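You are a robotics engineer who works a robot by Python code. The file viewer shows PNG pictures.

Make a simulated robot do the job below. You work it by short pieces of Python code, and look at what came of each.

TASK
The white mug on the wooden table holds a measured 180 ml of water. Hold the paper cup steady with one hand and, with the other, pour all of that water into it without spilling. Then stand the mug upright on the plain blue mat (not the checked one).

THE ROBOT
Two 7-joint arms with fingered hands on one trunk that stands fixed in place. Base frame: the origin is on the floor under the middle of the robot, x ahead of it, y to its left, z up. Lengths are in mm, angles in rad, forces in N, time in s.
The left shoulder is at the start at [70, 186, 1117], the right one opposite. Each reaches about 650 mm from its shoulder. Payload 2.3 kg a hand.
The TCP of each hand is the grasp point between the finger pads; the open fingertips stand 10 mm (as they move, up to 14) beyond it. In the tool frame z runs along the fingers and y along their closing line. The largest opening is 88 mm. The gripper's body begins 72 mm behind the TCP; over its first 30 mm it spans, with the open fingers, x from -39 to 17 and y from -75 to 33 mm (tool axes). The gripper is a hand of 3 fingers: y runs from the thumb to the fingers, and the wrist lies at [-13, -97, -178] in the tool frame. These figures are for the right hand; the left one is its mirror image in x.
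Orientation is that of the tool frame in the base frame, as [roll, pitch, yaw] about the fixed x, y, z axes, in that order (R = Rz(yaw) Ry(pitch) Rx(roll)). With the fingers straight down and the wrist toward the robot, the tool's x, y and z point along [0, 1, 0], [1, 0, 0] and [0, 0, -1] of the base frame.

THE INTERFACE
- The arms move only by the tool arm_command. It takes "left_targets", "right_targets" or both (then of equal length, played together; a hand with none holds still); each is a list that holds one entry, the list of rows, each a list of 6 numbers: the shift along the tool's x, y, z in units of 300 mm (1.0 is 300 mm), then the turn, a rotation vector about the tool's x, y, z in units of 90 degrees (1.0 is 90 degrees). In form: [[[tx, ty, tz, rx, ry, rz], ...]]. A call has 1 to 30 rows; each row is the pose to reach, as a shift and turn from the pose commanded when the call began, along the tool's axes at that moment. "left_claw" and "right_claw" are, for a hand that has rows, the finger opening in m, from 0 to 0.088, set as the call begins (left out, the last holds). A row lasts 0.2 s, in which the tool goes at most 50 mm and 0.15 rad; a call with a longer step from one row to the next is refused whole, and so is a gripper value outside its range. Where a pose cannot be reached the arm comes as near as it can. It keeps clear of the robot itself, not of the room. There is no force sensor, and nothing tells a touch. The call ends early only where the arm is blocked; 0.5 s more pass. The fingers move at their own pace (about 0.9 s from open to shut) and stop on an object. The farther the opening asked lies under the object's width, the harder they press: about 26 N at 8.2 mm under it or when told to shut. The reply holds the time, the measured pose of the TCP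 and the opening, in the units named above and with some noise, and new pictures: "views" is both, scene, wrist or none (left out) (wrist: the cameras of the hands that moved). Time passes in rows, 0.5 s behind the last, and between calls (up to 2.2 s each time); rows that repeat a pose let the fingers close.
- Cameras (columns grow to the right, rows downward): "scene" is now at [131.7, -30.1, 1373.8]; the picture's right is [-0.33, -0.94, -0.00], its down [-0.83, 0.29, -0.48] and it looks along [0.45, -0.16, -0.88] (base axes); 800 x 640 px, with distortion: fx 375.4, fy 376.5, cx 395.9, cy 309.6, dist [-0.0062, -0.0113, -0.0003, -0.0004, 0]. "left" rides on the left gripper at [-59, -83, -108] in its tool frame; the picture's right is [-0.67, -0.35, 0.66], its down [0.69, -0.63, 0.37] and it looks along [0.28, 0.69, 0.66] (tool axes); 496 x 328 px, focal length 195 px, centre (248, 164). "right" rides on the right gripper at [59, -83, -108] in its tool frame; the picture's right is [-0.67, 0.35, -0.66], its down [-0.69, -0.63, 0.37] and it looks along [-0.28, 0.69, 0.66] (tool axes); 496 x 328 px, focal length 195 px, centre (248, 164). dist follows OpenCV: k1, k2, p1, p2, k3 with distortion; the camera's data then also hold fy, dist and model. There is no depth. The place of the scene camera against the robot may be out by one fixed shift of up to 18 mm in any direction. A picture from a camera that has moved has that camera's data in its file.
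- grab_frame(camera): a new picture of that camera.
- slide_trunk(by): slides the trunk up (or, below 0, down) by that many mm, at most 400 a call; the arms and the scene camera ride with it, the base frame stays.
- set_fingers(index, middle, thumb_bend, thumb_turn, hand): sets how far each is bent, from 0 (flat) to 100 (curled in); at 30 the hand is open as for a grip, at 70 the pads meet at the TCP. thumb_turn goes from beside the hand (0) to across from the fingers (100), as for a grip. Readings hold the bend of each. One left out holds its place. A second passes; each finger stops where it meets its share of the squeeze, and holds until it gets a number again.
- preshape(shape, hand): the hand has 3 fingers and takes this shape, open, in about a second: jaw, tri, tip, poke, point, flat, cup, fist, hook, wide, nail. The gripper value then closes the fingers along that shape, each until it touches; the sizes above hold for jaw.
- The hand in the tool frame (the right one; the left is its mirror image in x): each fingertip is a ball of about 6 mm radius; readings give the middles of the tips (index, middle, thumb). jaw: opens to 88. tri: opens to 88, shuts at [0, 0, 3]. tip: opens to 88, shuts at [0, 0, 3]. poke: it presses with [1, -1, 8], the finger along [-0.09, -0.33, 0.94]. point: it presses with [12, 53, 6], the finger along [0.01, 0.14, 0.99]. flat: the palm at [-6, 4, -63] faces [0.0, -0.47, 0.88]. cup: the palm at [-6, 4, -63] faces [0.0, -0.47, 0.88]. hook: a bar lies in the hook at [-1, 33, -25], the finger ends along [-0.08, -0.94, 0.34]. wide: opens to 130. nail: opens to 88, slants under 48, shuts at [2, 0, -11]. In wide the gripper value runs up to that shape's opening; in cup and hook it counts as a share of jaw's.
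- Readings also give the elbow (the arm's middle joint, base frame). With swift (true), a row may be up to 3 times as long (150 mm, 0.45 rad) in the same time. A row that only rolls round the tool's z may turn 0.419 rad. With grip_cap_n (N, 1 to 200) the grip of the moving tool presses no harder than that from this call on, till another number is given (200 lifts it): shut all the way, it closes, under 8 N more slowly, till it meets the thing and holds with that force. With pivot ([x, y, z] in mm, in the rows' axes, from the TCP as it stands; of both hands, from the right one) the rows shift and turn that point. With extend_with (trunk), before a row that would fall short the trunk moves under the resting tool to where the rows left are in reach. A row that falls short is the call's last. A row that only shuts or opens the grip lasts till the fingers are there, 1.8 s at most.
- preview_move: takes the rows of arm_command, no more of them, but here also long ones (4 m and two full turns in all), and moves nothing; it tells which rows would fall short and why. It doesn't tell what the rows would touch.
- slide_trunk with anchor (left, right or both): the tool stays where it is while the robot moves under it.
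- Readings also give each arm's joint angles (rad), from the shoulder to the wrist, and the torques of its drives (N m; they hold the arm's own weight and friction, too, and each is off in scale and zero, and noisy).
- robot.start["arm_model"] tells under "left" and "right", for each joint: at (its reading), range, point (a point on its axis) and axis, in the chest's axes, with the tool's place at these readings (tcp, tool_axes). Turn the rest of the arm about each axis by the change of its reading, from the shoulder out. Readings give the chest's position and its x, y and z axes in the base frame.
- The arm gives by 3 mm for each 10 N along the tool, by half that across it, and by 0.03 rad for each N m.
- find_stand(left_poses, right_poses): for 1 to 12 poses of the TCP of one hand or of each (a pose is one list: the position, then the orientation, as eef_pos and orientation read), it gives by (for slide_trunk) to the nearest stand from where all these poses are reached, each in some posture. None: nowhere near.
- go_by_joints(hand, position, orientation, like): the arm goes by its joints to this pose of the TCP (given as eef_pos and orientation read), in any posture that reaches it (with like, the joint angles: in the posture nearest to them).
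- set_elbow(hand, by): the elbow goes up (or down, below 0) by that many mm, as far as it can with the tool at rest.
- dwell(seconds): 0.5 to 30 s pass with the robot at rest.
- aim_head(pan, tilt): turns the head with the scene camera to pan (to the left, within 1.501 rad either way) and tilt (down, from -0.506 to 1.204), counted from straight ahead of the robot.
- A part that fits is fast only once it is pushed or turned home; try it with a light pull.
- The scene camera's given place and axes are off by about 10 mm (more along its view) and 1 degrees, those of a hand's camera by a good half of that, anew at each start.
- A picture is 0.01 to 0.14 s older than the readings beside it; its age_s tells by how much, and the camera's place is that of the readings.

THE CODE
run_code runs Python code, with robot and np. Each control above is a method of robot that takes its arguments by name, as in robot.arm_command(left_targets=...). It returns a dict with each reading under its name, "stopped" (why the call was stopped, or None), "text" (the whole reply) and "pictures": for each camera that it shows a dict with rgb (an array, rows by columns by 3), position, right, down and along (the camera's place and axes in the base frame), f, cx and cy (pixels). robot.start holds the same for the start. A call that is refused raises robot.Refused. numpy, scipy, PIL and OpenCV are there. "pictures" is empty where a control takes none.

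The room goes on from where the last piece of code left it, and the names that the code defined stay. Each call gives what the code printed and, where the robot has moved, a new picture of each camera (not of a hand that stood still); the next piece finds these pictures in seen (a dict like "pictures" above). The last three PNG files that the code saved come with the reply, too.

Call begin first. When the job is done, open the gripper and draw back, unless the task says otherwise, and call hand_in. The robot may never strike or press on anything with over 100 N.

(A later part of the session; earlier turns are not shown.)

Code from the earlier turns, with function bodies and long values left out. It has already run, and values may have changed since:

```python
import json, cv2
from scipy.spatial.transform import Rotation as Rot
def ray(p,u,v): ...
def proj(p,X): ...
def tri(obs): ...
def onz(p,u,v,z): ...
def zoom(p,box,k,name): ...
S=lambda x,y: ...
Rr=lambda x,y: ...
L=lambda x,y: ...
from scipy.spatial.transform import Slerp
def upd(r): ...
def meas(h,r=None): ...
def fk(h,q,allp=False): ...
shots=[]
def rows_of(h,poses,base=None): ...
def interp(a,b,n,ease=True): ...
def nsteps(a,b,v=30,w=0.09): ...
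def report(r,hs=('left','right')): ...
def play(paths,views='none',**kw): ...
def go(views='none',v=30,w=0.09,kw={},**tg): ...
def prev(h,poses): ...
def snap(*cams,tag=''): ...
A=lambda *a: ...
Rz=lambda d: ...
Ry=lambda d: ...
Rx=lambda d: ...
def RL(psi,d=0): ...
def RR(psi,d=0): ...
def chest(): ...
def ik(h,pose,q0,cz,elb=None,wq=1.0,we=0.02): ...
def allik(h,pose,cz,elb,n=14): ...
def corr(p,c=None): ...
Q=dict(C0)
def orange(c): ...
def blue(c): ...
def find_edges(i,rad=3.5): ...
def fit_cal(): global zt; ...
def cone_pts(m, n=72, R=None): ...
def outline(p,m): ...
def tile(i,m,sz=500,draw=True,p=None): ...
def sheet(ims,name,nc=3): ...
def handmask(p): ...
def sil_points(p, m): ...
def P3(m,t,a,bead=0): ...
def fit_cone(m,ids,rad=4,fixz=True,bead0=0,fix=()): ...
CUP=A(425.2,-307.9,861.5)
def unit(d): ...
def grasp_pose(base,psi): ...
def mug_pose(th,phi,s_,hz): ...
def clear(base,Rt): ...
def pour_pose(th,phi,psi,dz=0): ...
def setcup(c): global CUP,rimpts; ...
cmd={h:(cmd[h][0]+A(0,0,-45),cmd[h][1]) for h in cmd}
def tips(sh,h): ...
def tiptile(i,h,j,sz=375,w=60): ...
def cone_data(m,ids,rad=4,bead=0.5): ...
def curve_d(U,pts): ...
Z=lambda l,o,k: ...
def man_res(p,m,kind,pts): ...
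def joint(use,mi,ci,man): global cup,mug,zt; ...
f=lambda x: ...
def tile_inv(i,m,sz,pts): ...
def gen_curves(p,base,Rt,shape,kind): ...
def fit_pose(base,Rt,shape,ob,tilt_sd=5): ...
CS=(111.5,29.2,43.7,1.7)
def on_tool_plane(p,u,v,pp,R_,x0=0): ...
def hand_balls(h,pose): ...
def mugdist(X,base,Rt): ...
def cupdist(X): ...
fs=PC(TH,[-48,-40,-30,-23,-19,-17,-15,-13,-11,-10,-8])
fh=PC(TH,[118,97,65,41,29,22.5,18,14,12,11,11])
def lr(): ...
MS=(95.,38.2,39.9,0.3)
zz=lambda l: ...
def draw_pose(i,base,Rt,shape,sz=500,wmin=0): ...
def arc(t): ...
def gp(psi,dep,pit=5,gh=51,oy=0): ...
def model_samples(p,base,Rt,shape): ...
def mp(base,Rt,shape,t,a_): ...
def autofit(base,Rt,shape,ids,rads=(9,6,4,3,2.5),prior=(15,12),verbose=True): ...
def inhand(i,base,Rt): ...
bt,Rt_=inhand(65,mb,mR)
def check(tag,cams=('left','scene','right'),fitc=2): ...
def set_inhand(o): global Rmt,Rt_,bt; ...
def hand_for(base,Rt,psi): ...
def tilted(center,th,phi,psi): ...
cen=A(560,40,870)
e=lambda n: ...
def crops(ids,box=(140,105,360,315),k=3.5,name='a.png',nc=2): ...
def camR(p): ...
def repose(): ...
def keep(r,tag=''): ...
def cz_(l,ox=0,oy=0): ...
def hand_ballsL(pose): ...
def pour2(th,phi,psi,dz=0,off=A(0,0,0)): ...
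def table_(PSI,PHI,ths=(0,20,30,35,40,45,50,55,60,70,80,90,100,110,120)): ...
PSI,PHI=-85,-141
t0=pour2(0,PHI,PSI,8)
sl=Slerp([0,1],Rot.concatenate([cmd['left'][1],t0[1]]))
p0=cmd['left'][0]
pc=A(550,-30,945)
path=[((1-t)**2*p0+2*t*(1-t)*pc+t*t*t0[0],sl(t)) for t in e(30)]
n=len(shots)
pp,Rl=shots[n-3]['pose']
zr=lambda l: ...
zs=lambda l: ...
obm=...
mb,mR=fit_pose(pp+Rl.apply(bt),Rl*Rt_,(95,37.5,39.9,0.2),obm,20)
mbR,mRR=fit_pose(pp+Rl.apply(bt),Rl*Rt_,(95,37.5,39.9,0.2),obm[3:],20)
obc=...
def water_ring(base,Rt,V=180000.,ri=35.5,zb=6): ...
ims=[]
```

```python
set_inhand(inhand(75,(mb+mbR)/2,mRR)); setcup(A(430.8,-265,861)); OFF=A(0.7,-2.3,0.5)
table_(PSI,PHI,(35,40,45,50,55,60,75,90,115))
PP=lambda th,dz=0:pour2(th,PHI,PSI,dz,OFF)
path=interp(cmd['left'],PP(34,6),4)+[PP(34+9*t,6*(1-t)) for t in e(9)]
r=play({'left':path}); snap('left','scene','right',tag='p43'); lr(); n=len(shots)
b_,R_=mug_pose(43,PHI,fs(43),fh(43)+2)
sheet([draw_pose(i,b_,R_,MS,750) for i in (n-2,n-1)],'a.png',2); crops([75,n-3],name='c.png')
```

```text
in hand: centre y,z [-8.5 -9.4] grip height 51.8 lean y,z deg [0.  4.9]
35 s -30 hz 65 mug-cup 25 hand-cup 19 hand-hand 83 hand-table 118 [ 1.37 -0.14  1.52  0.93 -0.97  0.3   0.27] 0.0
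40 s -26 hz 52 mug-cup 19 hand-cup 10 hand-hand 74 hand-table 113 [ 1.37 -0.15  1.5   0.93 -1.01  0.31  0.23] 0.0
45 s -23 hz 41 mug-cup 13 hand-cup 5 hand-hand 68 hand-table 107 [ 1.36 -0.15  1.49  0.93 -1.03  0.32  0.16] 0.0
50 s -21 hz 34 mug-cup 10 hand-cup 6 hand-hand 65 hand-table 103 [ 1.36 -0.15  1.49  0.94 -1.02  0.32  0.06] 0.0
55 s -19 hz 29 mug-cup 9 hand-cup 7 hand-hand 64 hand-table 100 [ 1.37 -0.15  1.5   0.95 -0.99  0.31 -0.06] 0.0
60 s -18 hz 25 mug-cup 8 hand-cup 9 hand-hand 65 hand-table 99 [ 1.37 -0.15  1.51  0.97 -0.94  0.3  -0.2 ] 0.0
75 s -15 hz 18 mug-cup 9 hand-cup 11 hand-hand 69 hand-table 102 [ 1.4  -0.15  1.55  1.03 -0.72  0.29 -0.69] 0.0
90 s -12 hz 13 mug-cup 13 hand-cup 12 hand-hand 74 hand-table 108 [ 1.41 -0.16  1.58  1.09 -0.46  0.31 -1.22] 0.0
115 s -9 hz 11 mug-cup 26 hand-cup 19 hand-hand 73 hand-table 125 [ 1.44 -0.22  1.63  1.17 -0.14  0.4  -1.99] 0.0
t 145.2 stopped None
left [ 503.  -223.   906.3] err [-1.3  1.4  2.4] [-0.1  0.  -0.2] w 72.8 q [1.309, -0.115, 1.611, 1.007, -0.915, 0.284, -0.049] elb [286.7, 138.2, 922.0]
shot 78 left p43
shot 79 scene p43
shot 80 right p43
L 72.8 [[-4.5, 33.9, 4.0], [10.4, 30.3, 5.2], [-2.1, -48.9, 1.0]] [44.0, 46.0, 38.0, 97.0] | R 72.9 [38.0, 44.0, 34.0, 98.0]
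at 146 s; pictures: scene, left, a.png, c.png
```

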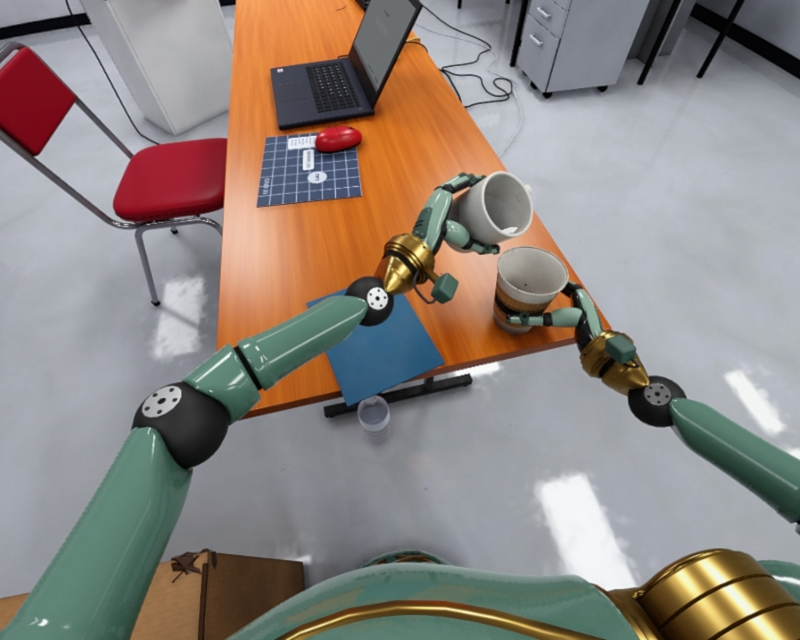

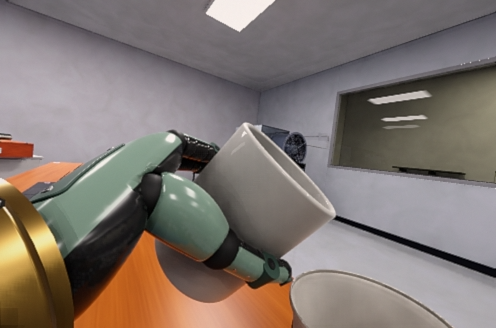

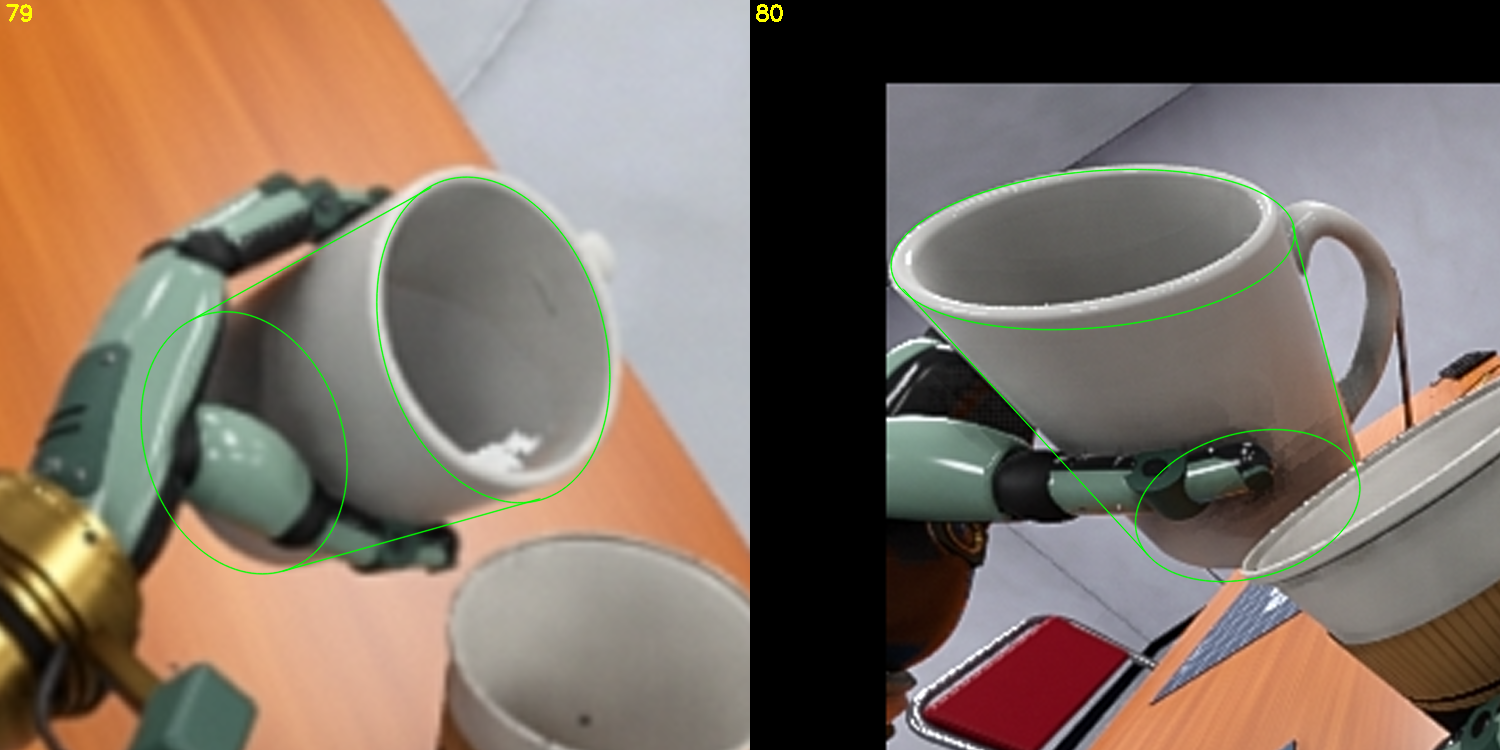

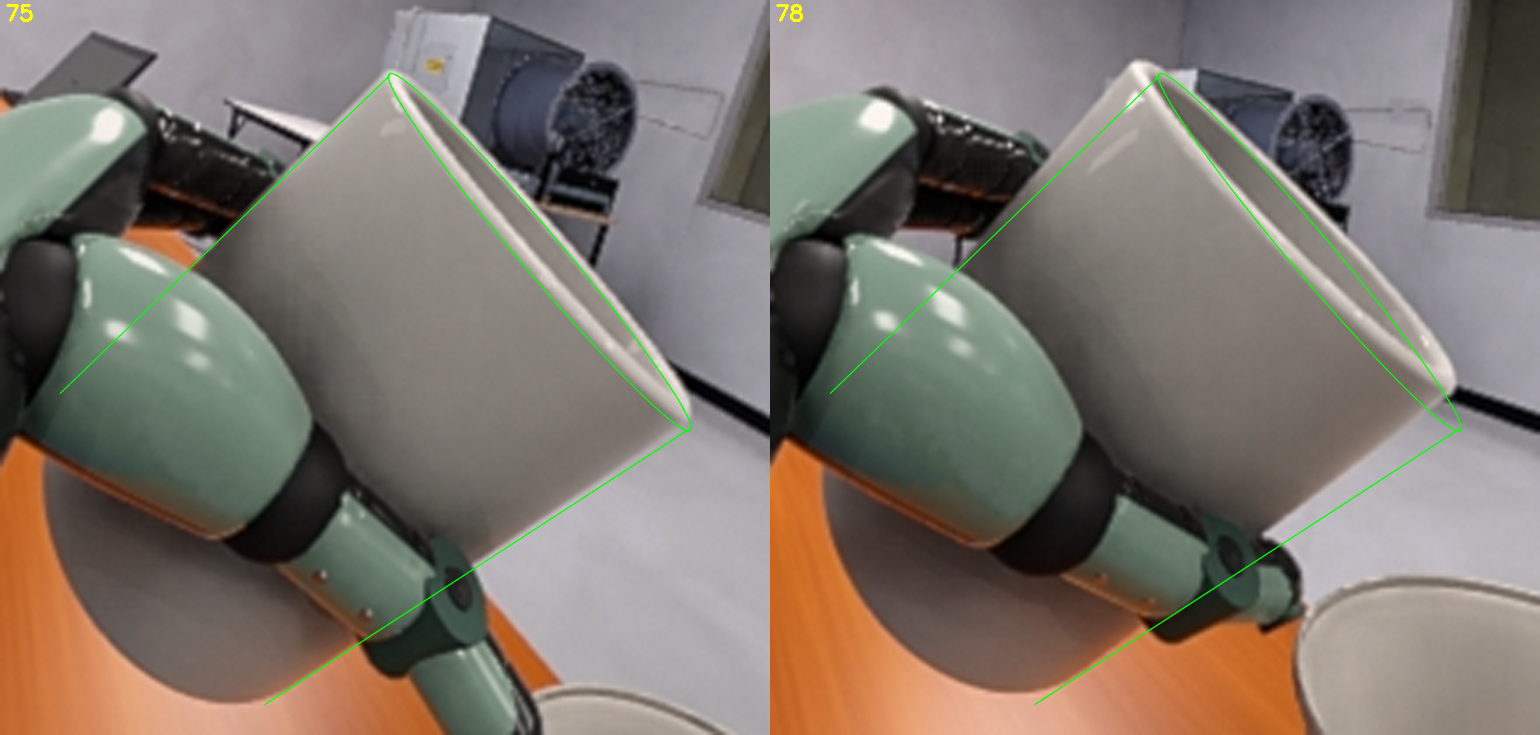

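```python
zoom(shots[80],(0,0,280,220),5,'a.png'); zoom(shots[79],(430,160,580,330),7,'b.png'); zoom(shots[79],(330,120,620,380),4,'c.png')
```

```text
at 146 s; pictures: a.png, b.png, c.png
```

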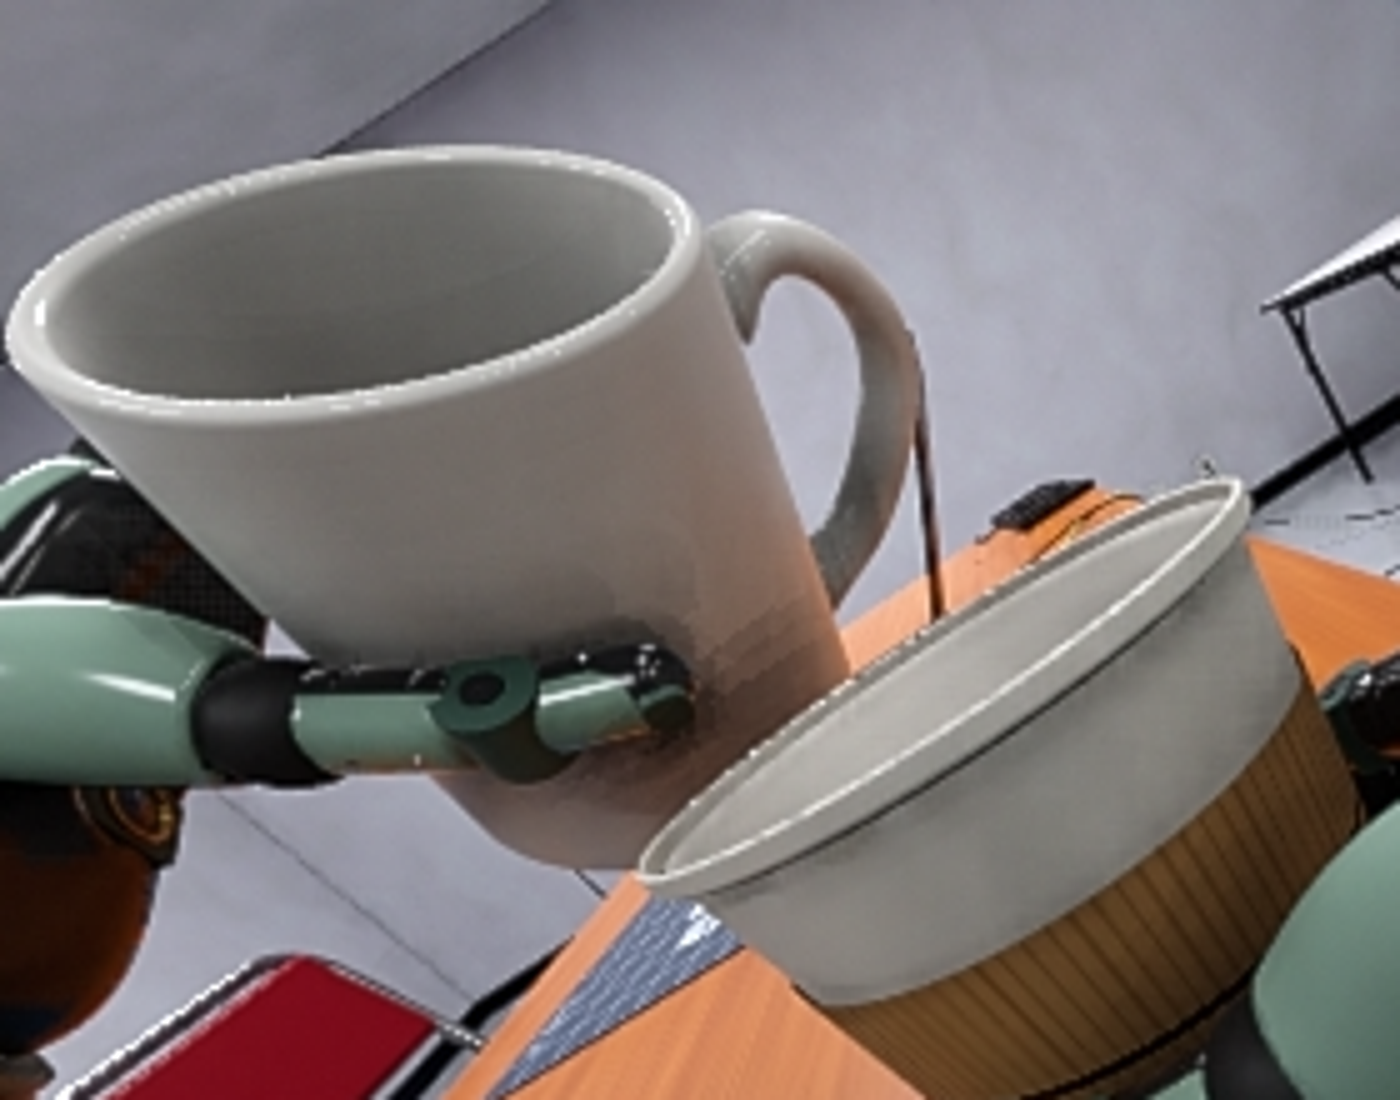

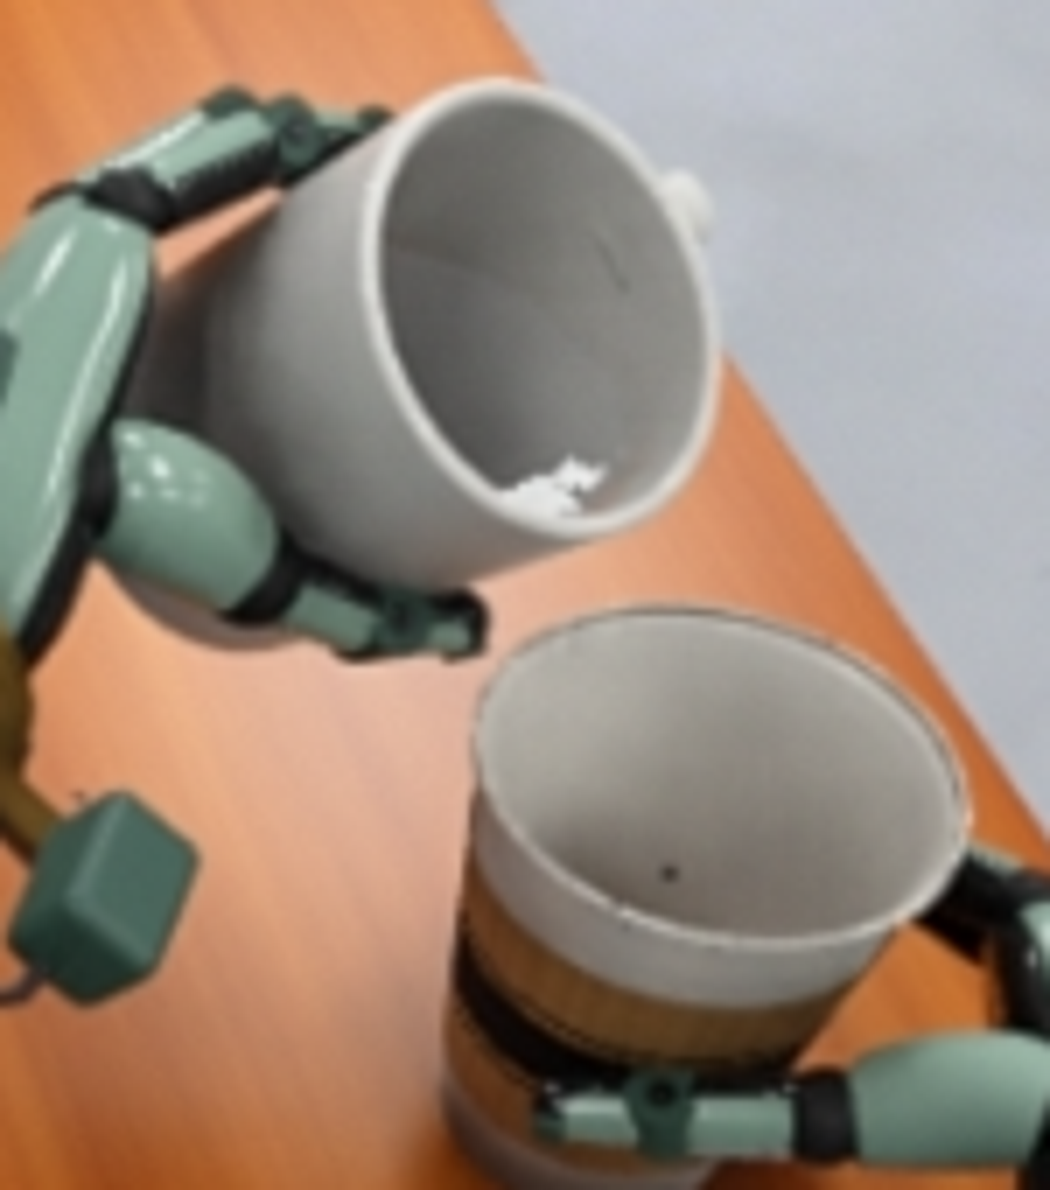

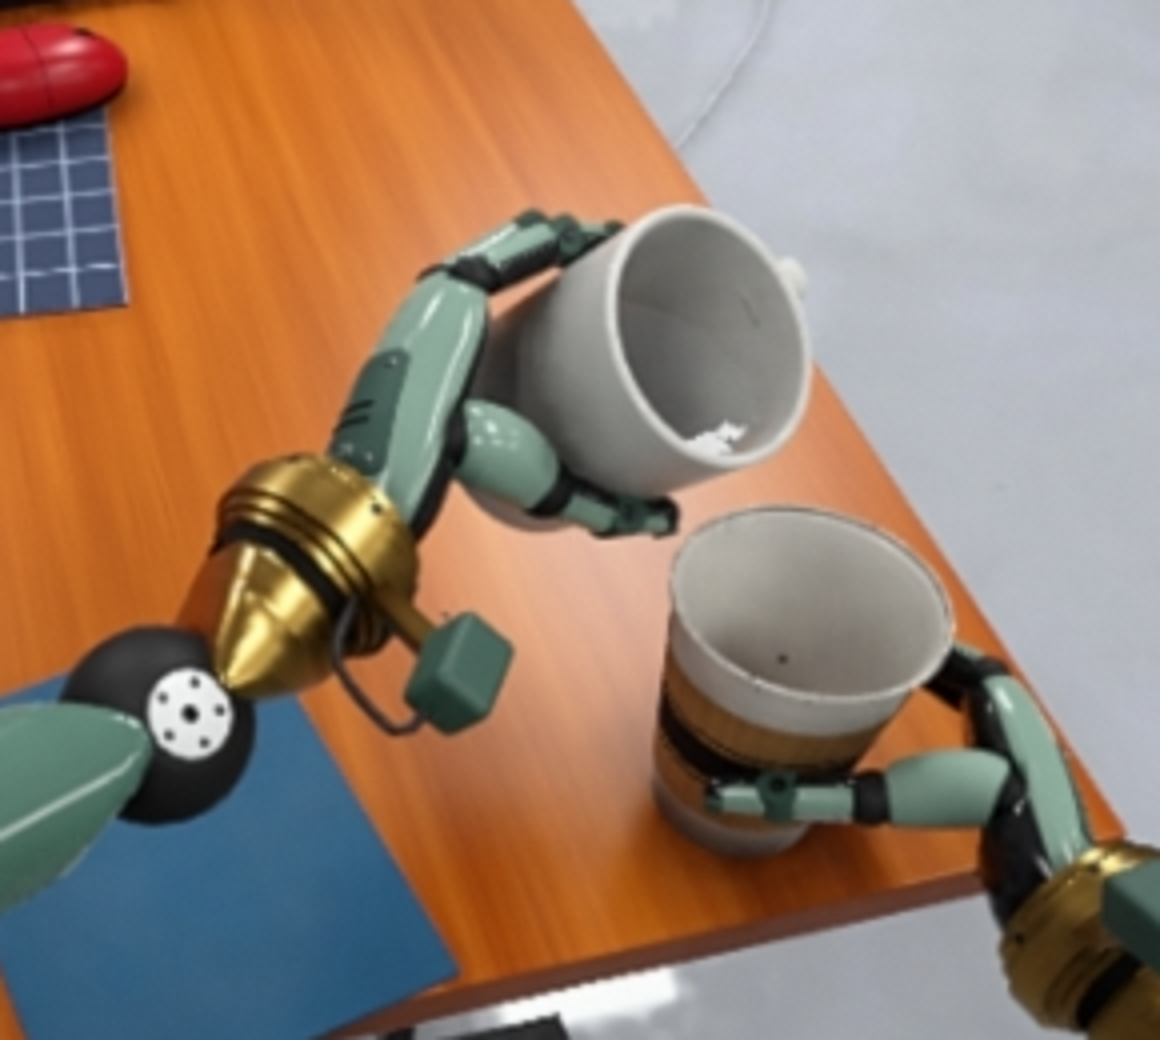

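```python
zs=lambda l:np.array(l,float)/7+[430,160]-.5
obm=[(78,'rim',cz_([(1140,60),(1165,72),(1270,165),(1370,268),(1440,350),(1456,385),(1240,185),(1330,280),(1400,345)],770)),
(78,'wall',cz_([(1105,100),(1050,165),(1000,228),(970,262),(1420,415),(1340,475),(1275,525),(1110,645)],770)),(78,'base',cz_([(822,490),(855,590),(930,665),(1010,692)],770)),
(80,'rim',zr([(6,340),(50,268),(160,198),(310,157),(450,145),(590,157),(675,195),(705,235),(100,408),(290,410),(480,372),(610,320)])),(80,'wall',zr([(725,290),(770,430),(810,545),(845,660),(60,415),(150,505),(260,612),(450,800)])),(80,'base',zr([(520,858),(580,870),(625,868)])),
(79,'rim',zs([(495,77),(570,98),(650,168),(705,260),(722,350),(700,445),(650,512),(580,542),(500,515),(420,435),(370,320),(360,220),(390,130),(440,90)])),(79,'wall',zs([(350,150),(260,212),(170,275),(530,555),(450,588)])),(79,'base',zs([(120,585),(180,632),(240,650)]))]
pp,Rl=shots[78]['pose']
mb,mR=fit_pose(pp+Rl.apply(bt),Rl*Rt_,(95,37.5,39.9,0.2),obm,20); o=inhand(78,mb,mR)
mbR,mRR=fit_pose(pp+Rl.apply(bt),Rl*Rt_,(95,37.5,39.9,0.2),obm[3:],20); o=inhand(78,mbR,mRR)
ax=mRR.apply([0,0,1]); print('tilt',np.degrees(np.arccos(ax[2])),np.degrees(np.arctan2(ax[1],ax[0])),'water',water_ring(mbR,mRR)[0,2],'lip z',mbR[2]+95*ax[2]-37*np.hypot(*ax[:2]))
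set_inhand(o)
def hand_ballsL(pose):
    ch=[[(-2,-49,1,7.5),(-1,-52,-18,10),(0,-44,-50,9),(0,-18,-81,14)],[(-5,34,4,7),(-5,50,-30,8),(-5,35,-66,10)],[(10,31,4,7),(10,48,-30,8),(10,35,-66,10)],[(6,20,-75,20),(11,-35,-100,35),(13,-97,-178,36)],[(-59,-83,-108,22),(-10,-60,-125,10)]]
    o=np.array([np.array(c[k])*(1-t)+np.array(c[k+1])*t for c in ch for k in range(len(c)-1) for t in np.linspace(0,1,6)])
    return pose[0]+pose[1].apply(o[:,:3]),o[:,3]
table_(PSI,PHI,(40,45,50,55,60,75,90,115))
print(pp,cmd['left'][0],PP(40)[0],np.degrees((PP(40)[1]*cmd['left'][1].inv()).as_rotvec()))
```

```text
base [ 522.6 -195.7  865.8] axis [-0.517 -0.37   0.772] top [ 473.5 -230.9  939.1] res 1.19
  in hand: centre y,z [-6.3 -9.7] grip height 50.3 lean y,z deg [1.8 1.3]
base [ 522.3 -194.9  865.3] axis [-0.515 -0.371  0.773] top [ 473.3 -230.2  938.7] res 0.76
  in hand: centre y,z [ -6.7 -10.3] grip height 50.7 lean y,z deg [2.  1.4]
tilt 39.4027249443509 -144.2315454174134 water 905.1749168740705 lip z 915.2449675129133
40 s -26 hz 52 mug-cup 19 hand-cup 13 hand-hand 86 hand-table 117 [ 1.37 -0.14  1.51  0.97 -0.83  0.32 -0.02] 0.0
45 s -23 hz 41 mug-cup 13 hand-cup 6 hand-hand 80 hand-table 113 [ 1.37 -0.14  1.5   0.97 -0.85  0.33 -0.08] 0.0
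50 s -21 hz 34 mug-cup 10 hand-cup 3 hand-hand 77 hand-table 110 [ 1.37 -0.15  1.5   0.98 -0.84  0.33 -0.18] 0.0
55 s -19 hz 29 mug-cup 9 hand-cup 3 hand-hand 76 hand-table 107 [ 1.37 -0.15  1.51  0.99 -0.81  0.33 -0.3 ] 0.0
60 s -18 hz 25 mug-cup 8 hand-cup 4 hand-hand 77 hand-table 107 [ 1.38 -0.14  1.52  1.   -0.77  0.33 -0.43] 0.0
75 s -15 hz 18 mug-cup 9 hand-cup 6 hand-hand 79 hand-table 110 [ 1.39 -0.15  1.55  1.06 -0.6   0.33 -0.88] 0.0
90 s -12 hz 13 mug-cup 13 hand-cup 9 hand-hand 82 hand-table 116 [ 1.41 -0.16  1.58  1.11 -0.42  0.36 -1.33] 0.0
115 s -9 hz 11 mug-cup 26 hand-cup 21 hand-hand 71 hand-table 125 [ 1.43 -0.22  1.62  1.18 -0.18  0.45 -2.01] 0.0
[ 503.2585658  -223.77946412  905.0444497 ] [ 504.332429   -224.37672796  903.85357098] [ 505.24629715 -223.40471796  905.67780003] [1.40702186 0.37612236 1.31850397]
at 146 s; pictures: none, as the robot has not moved
```

```python
path=interp(cmd['left'],PP(40,3),3)+[PP(40+5*t,3+2*t) for t in e(7)]
r=play({'left':path}); snap('left','scene','right',tag='p45'); lr(); n=len(shots)
b_,R_=mug_pose(45,PHI,fs(45),fh(45)+7)
sheet([draw_pose(i,b_,R_,MS,750) for i in (n-2,n-1)],'a.png',2); crops([78,n-3],name='c.png')
sched=np.r_[46.5,48.5,50.5,np.arange(52.3,72,1.5),73.6,75.6,77.8,80.3,83,86,89.5,93,97,100.5,103.5,105.5,106.5]; print(len(sched),sched)
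prev('left',[PP(t,5) for t in sched])
```

```text
t 148.2 stopped None
left [ 501.6 -222.9  907.4] err [-1.5  2.3  2.7] [-0.3 -0.1 -0.4] w 72.7 q [1.401, -0.106, 1.487, 1.059, -0.742, 0.363, -0.164] elb [294.5, 138.7, 935.5]
shot 81 left p45
shot 82 scene p45
shot 83 right p45
L 72.7 [[-4.5, 33.9, 4.0], [9.9, 31.5, 6.0], [0.5, -49.9, 1.0]] [44.0, 45.0, 38.0, 98.0] | R 72.9 [38.0, 44.0, 34.0, 98.0]
30 [ 46.5  48.5  50.5  52.3  53.8  55.3  56.8  58.3  59.8  61.3  62.8  64.3
  65.8  67.3  68.8  70.3  71.8  73.6  75.6  77.8  80.3  83.   86.   89.5
  93.   97.  100.5 103.5 105.5 106.5]
every row is in reach
left fingertips at the last pose, as now bent (base frame): [[474.0, -274.0, 953.0], [485.0, -266.0, 955.0], [463.0, -220.0, 891.0]]
at 149 s; pictures: scene, left, a.png, c.png
```

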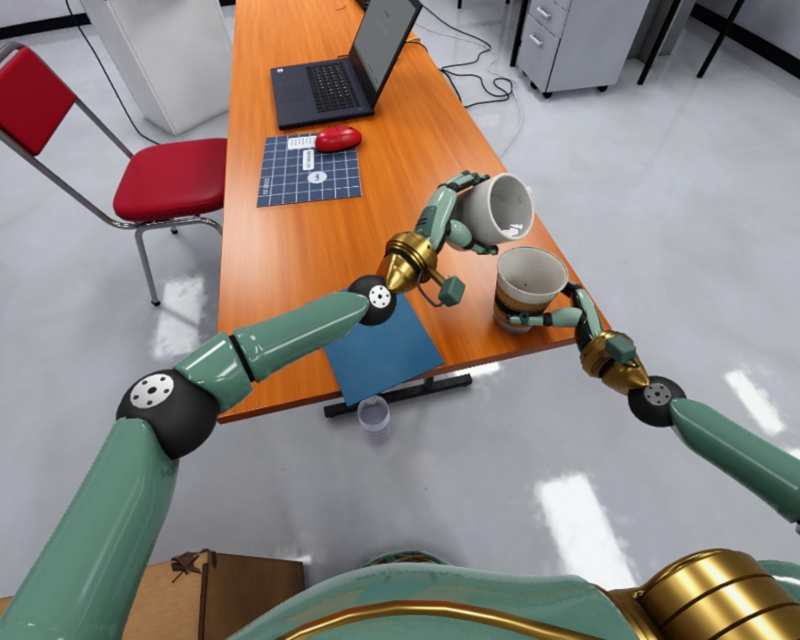

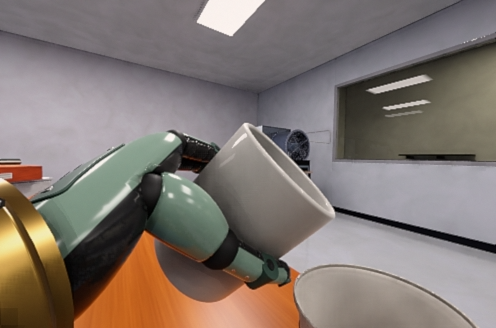

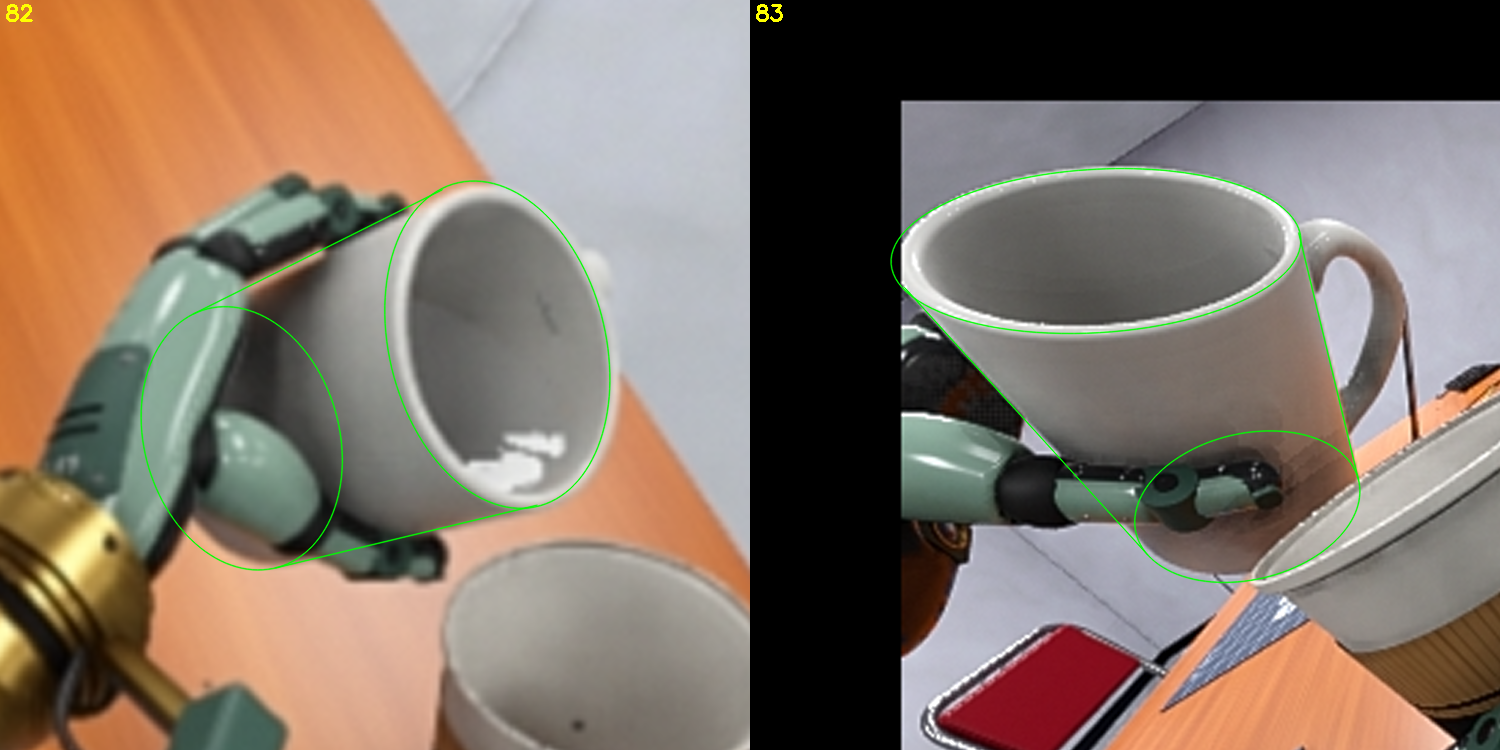

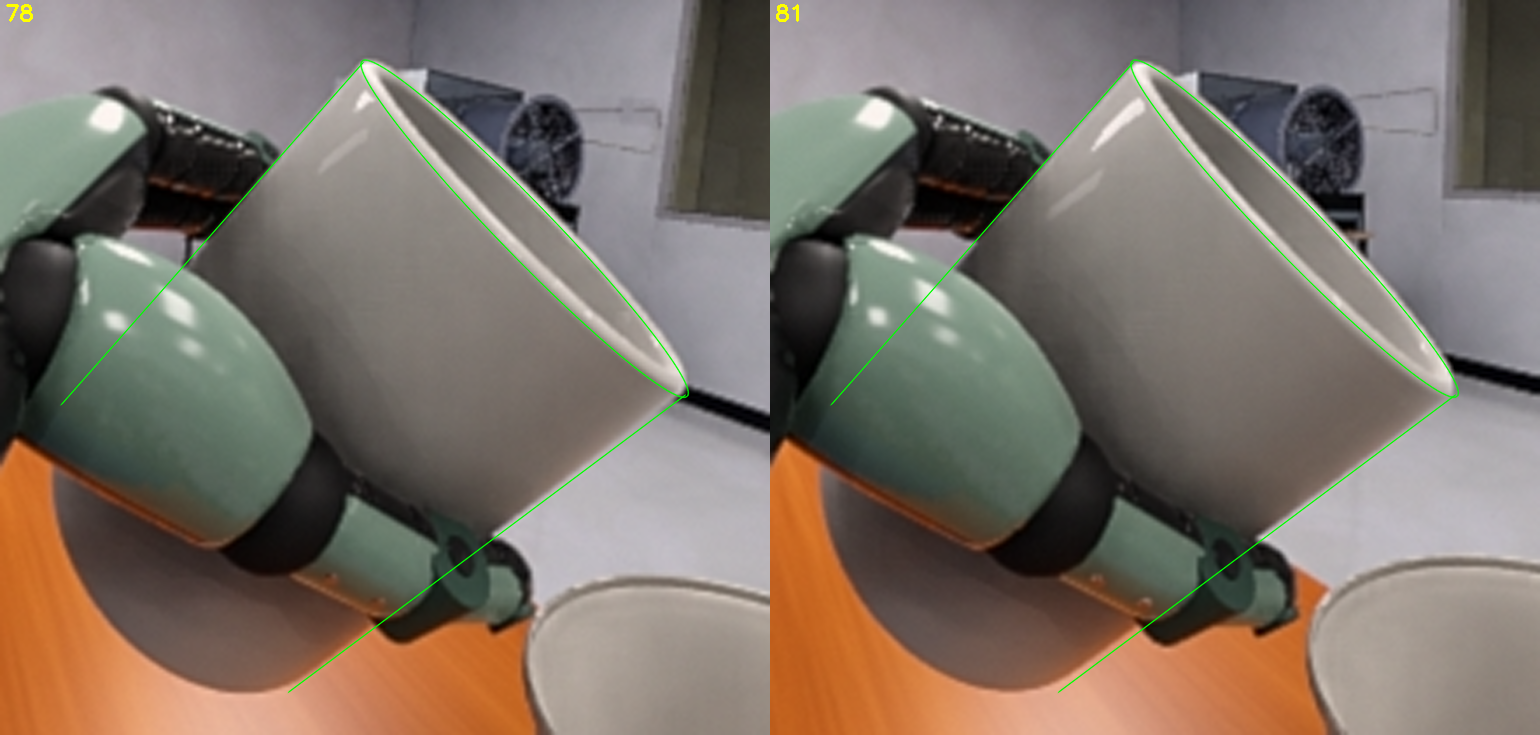

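```python
r=play({'left':[PP(t,5) for t in sched]}); snap('left','scene','right',tag='p106'); lr(); n=len(shots)
zoom(shots[n-1],(0,0,320,290),4,'a.png'); zoom(shots[n-2],(400,150,620,360),5,'b.png')
```

```text
t 154.7 stopped None
left [ 467.8 -248.8  930.3] err [-2.9  2.5  2.2] [-0.1 -0.1 -0. ] w 72.7 q [1.922, -0.297, 0.991, 1.232, -0.361, 0.609, -0.833] elb [272.0, 100.5, 1042.2]
shot 84 left p106
shot 85 scene p106
shot 86 right p106
L 72.7 [[-4.5, 33.9, 4.0], [9.9, 31.5, 6.0], [-1.1, -48.7, 0.9]] [44.0, 45.0, 38.0, 98.0] | R 72.6 [38.0, 44.0, 34.0, 98.0]
at 155 s; pictures: scene, left, a.png, b.png
```

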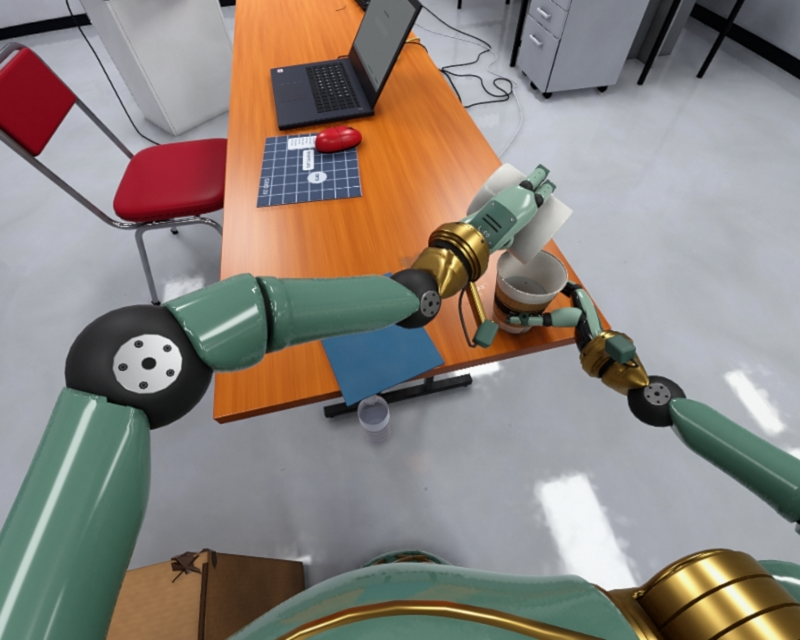

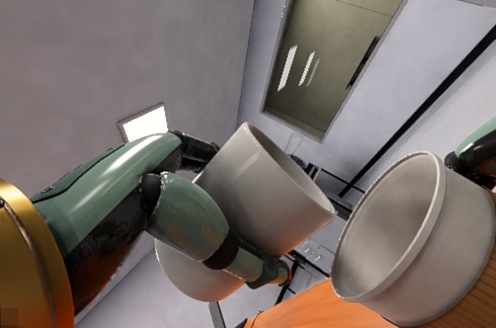

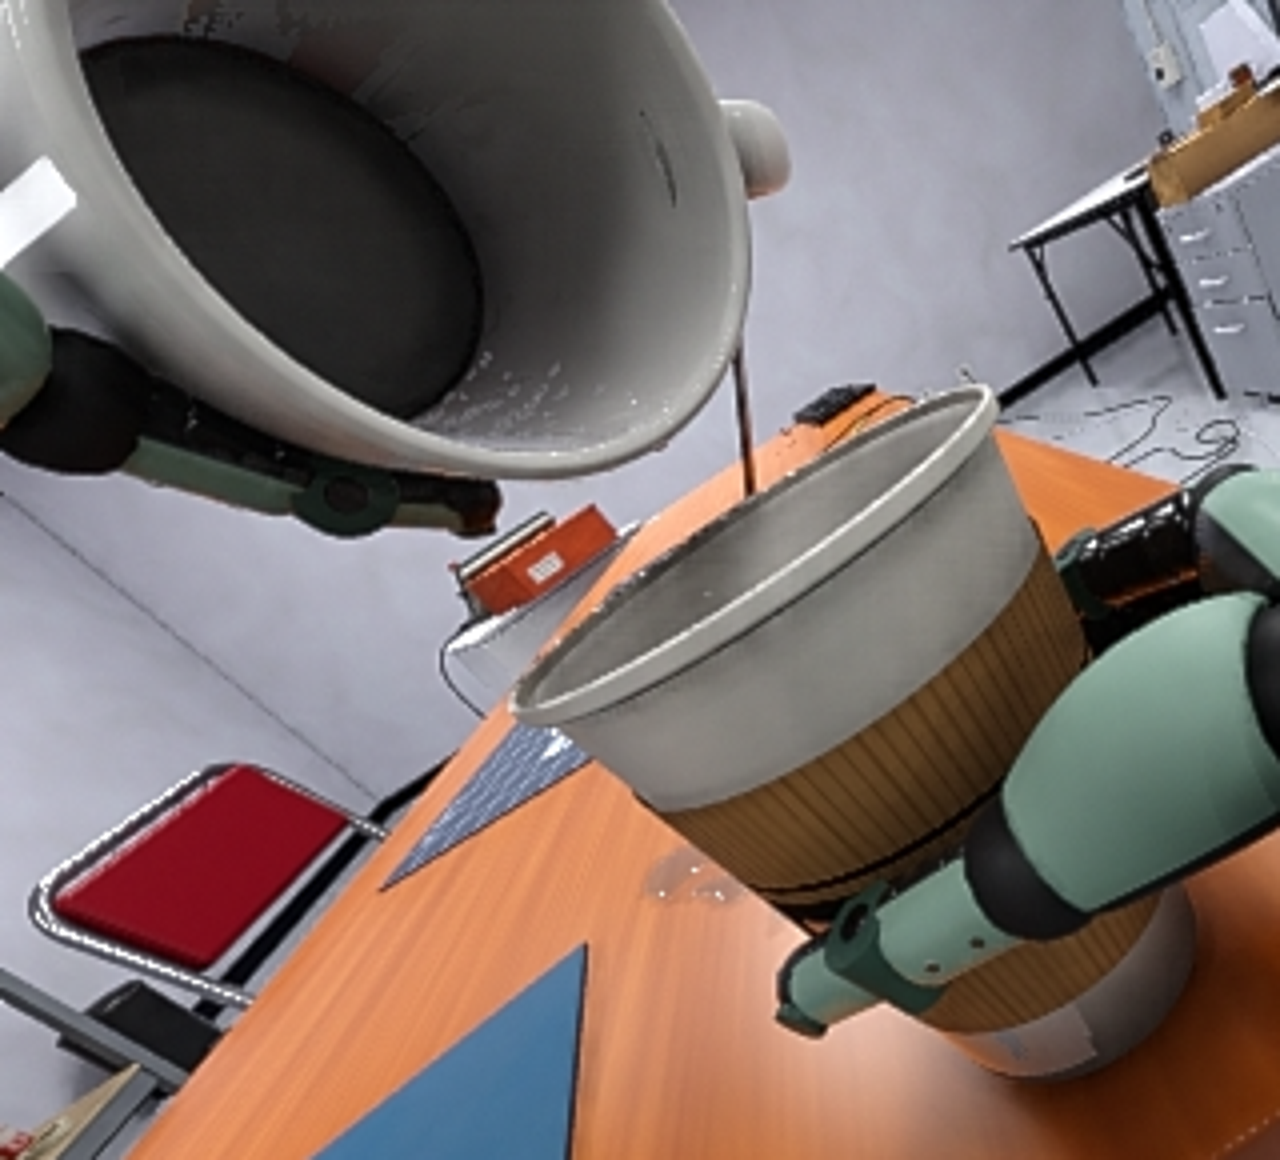

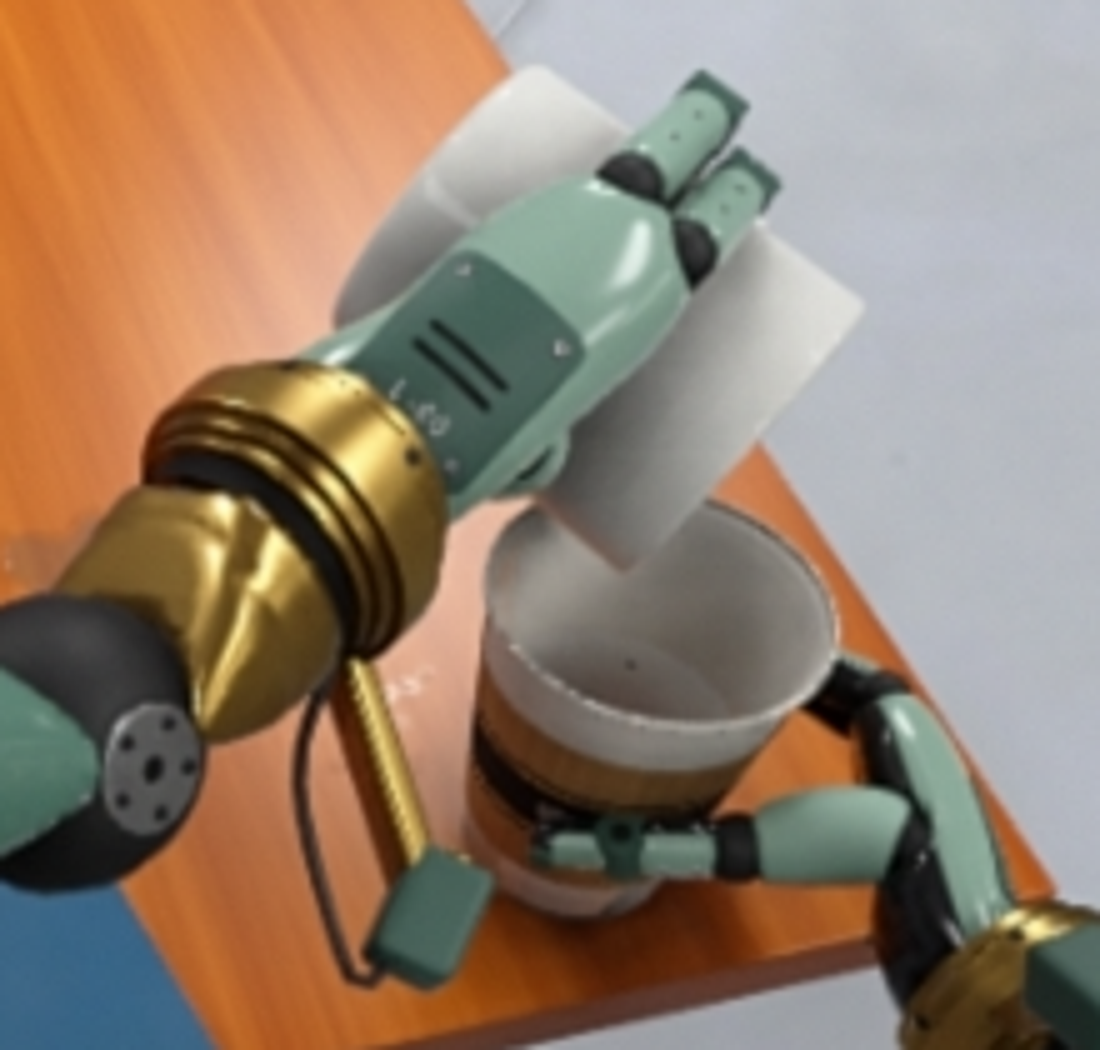

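```python
r=play({'left':[PP(106.5+9.5*t,5-4*t) for t in e(8)]}); upd(robot.dwell(seconds=4)); snap('left','scene','right',tag='p116'); lr(); n=len(shots)
zoom(shots[n-1],(0,0,320,290),4,'a.png')
```

```text
t 157.2 stopped None
left [ 459.1 -255.6  931.7] err [-3.9  2.   3.2] [ 0.1 -0.1 -0.1] w 72.7 q [1.925, -0.311, 1.04, 1.253, -0.284, 0.611, -1.101] elb [272.9, 96.0, 1040.5]
shot 87 left p116
shot 88 scene p116
shot 89 right p116
L 72.7 [[-4.5, 33.9, 4.0], [9.9, 31.5, 6.0], [-1.1, -48.7, 0.9]] [44.0, 45.0, 38.0, 98.0] | R 72.6 [38.0, 44.0, 34.0, 98.0]
at 161 s; pictures: scene, left, a.png
```

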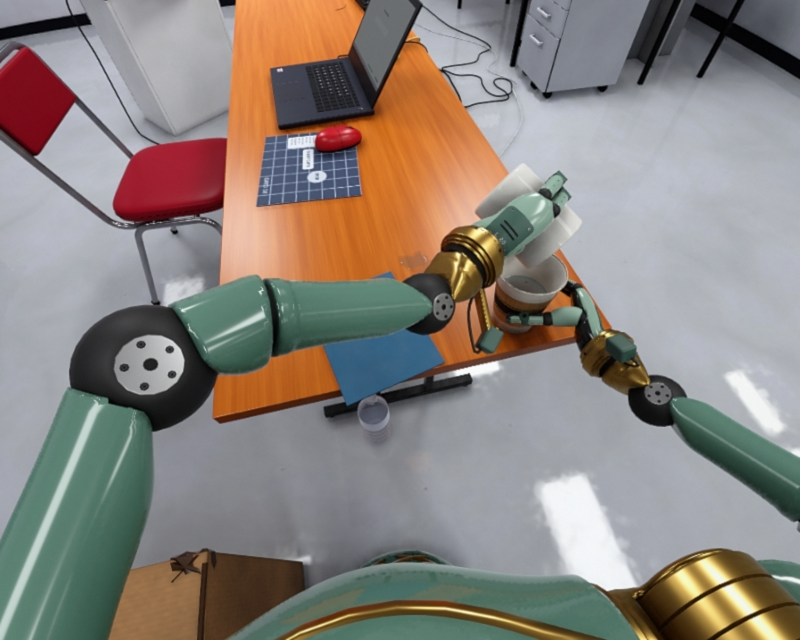

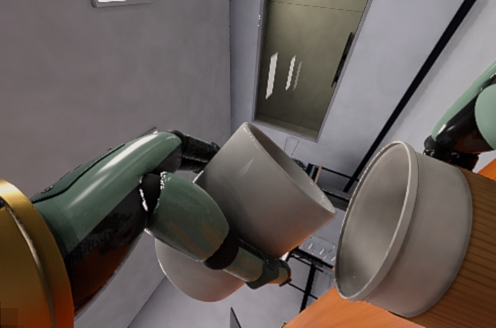

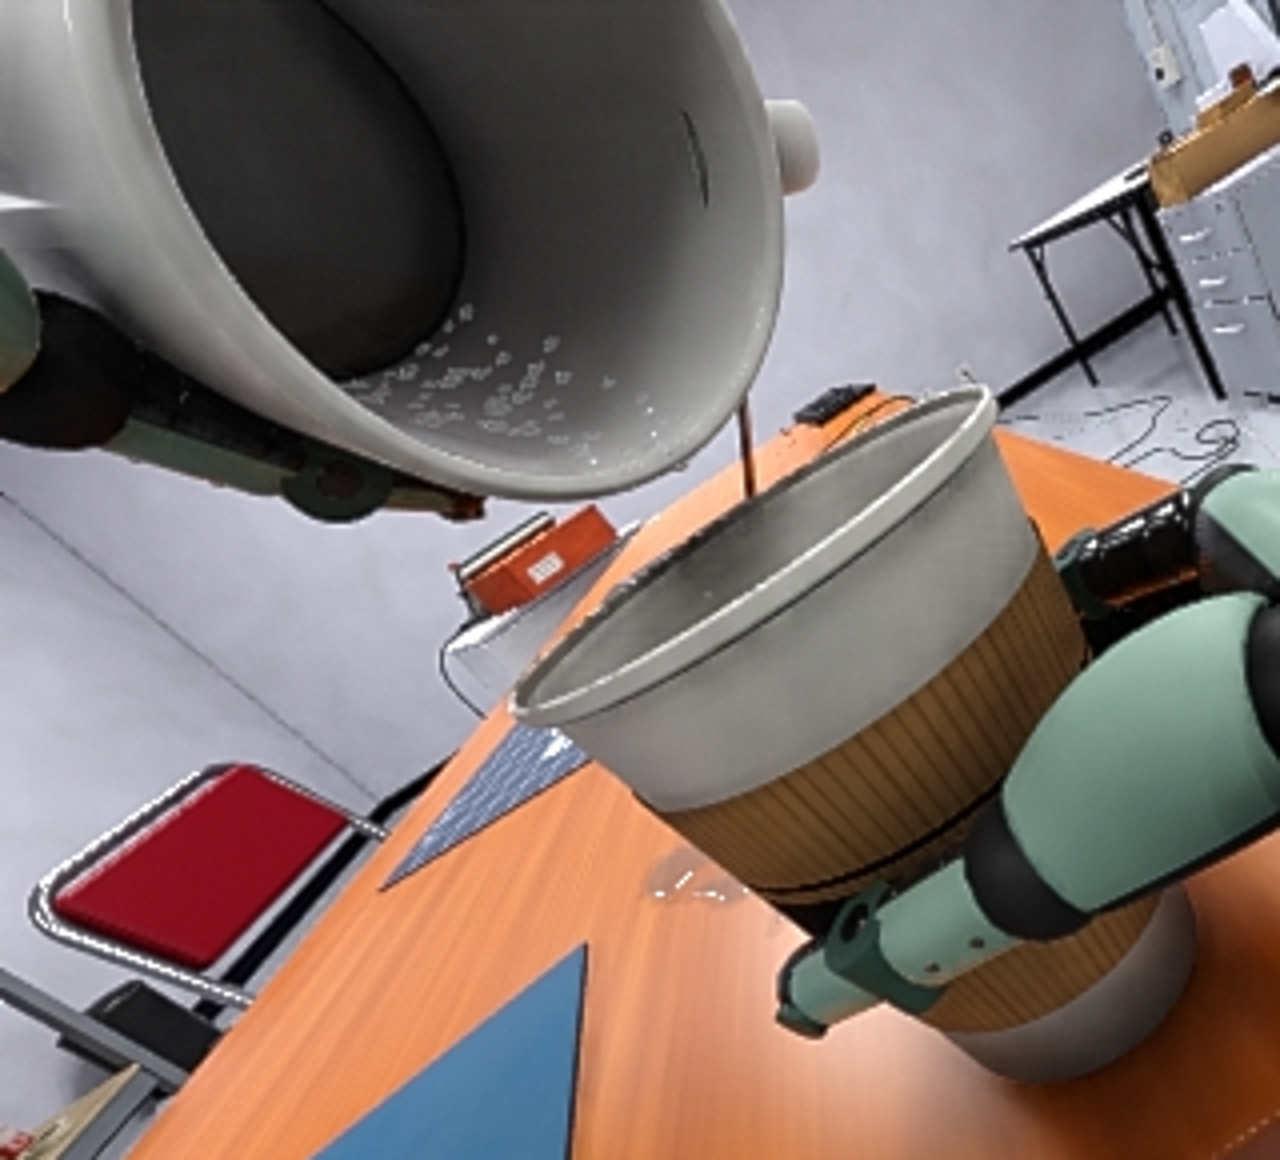

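```python
r=play({'left':[PP(116-116*t,1+min(1,t*5)*11) for t in e(30)]})
print({k:Q[k].round() for k in Q if k[:3]=='mat'})
MC=np.mean([Q[k] for k in Q if k[:3]=='mat'],0); print(MC)
hov=hand_for(A(500,60,880),Rot.identity(),-35)
r=go(left=hov,v=20); upd(robot.dwell(seconds=.5)); snap('left','scene','right',tag='after'); lr(); n=len(shots)
zoom(shots[n-2],(360,200,610,370),6,'a.png')
```

```text
t 167.5 stopped None
left [ 505.5 -219.2  950.5] err [-2.   2.4  2.8] [-0.2  0.  -0.1] w 72.7 q [1.319, -0.105, 1.749, 1.107, -0.267, 0.34, -0.079] elb [289.8, 136.7, 926.2]
{'matFL': array([530.,  47.]), 'matFR': array([ 564., -100.]), 'matNR': array([ 379., -142.]), 'matNL': array([338.,   4.])}
[452.72926634 -47.78441223]
t 172.6 stopped None
left [509.8  62.6 933.6] err [-2.5  3.   2.4] [ 0.2 -0.1 -0.1] w 72.7 q [1.056, 0.567, 1.85, 2.079, -0.408, 1.438, -0.199] elb [248.6, 289.7, 883.4]
shot 90 left after
shot 91 scene after
shot 92 right after
L 72.7 [[-4.5, 33.9, 4.0], [9.9, 31.5, 6.0], [1.3, -49.2, 1.8]] [44.0, 45.0, 38.0, 98.0] | R 70.0 [40.0, 45.0, 33.0, 98.0]
at 173 s; pictures: scene, left, a.png
```

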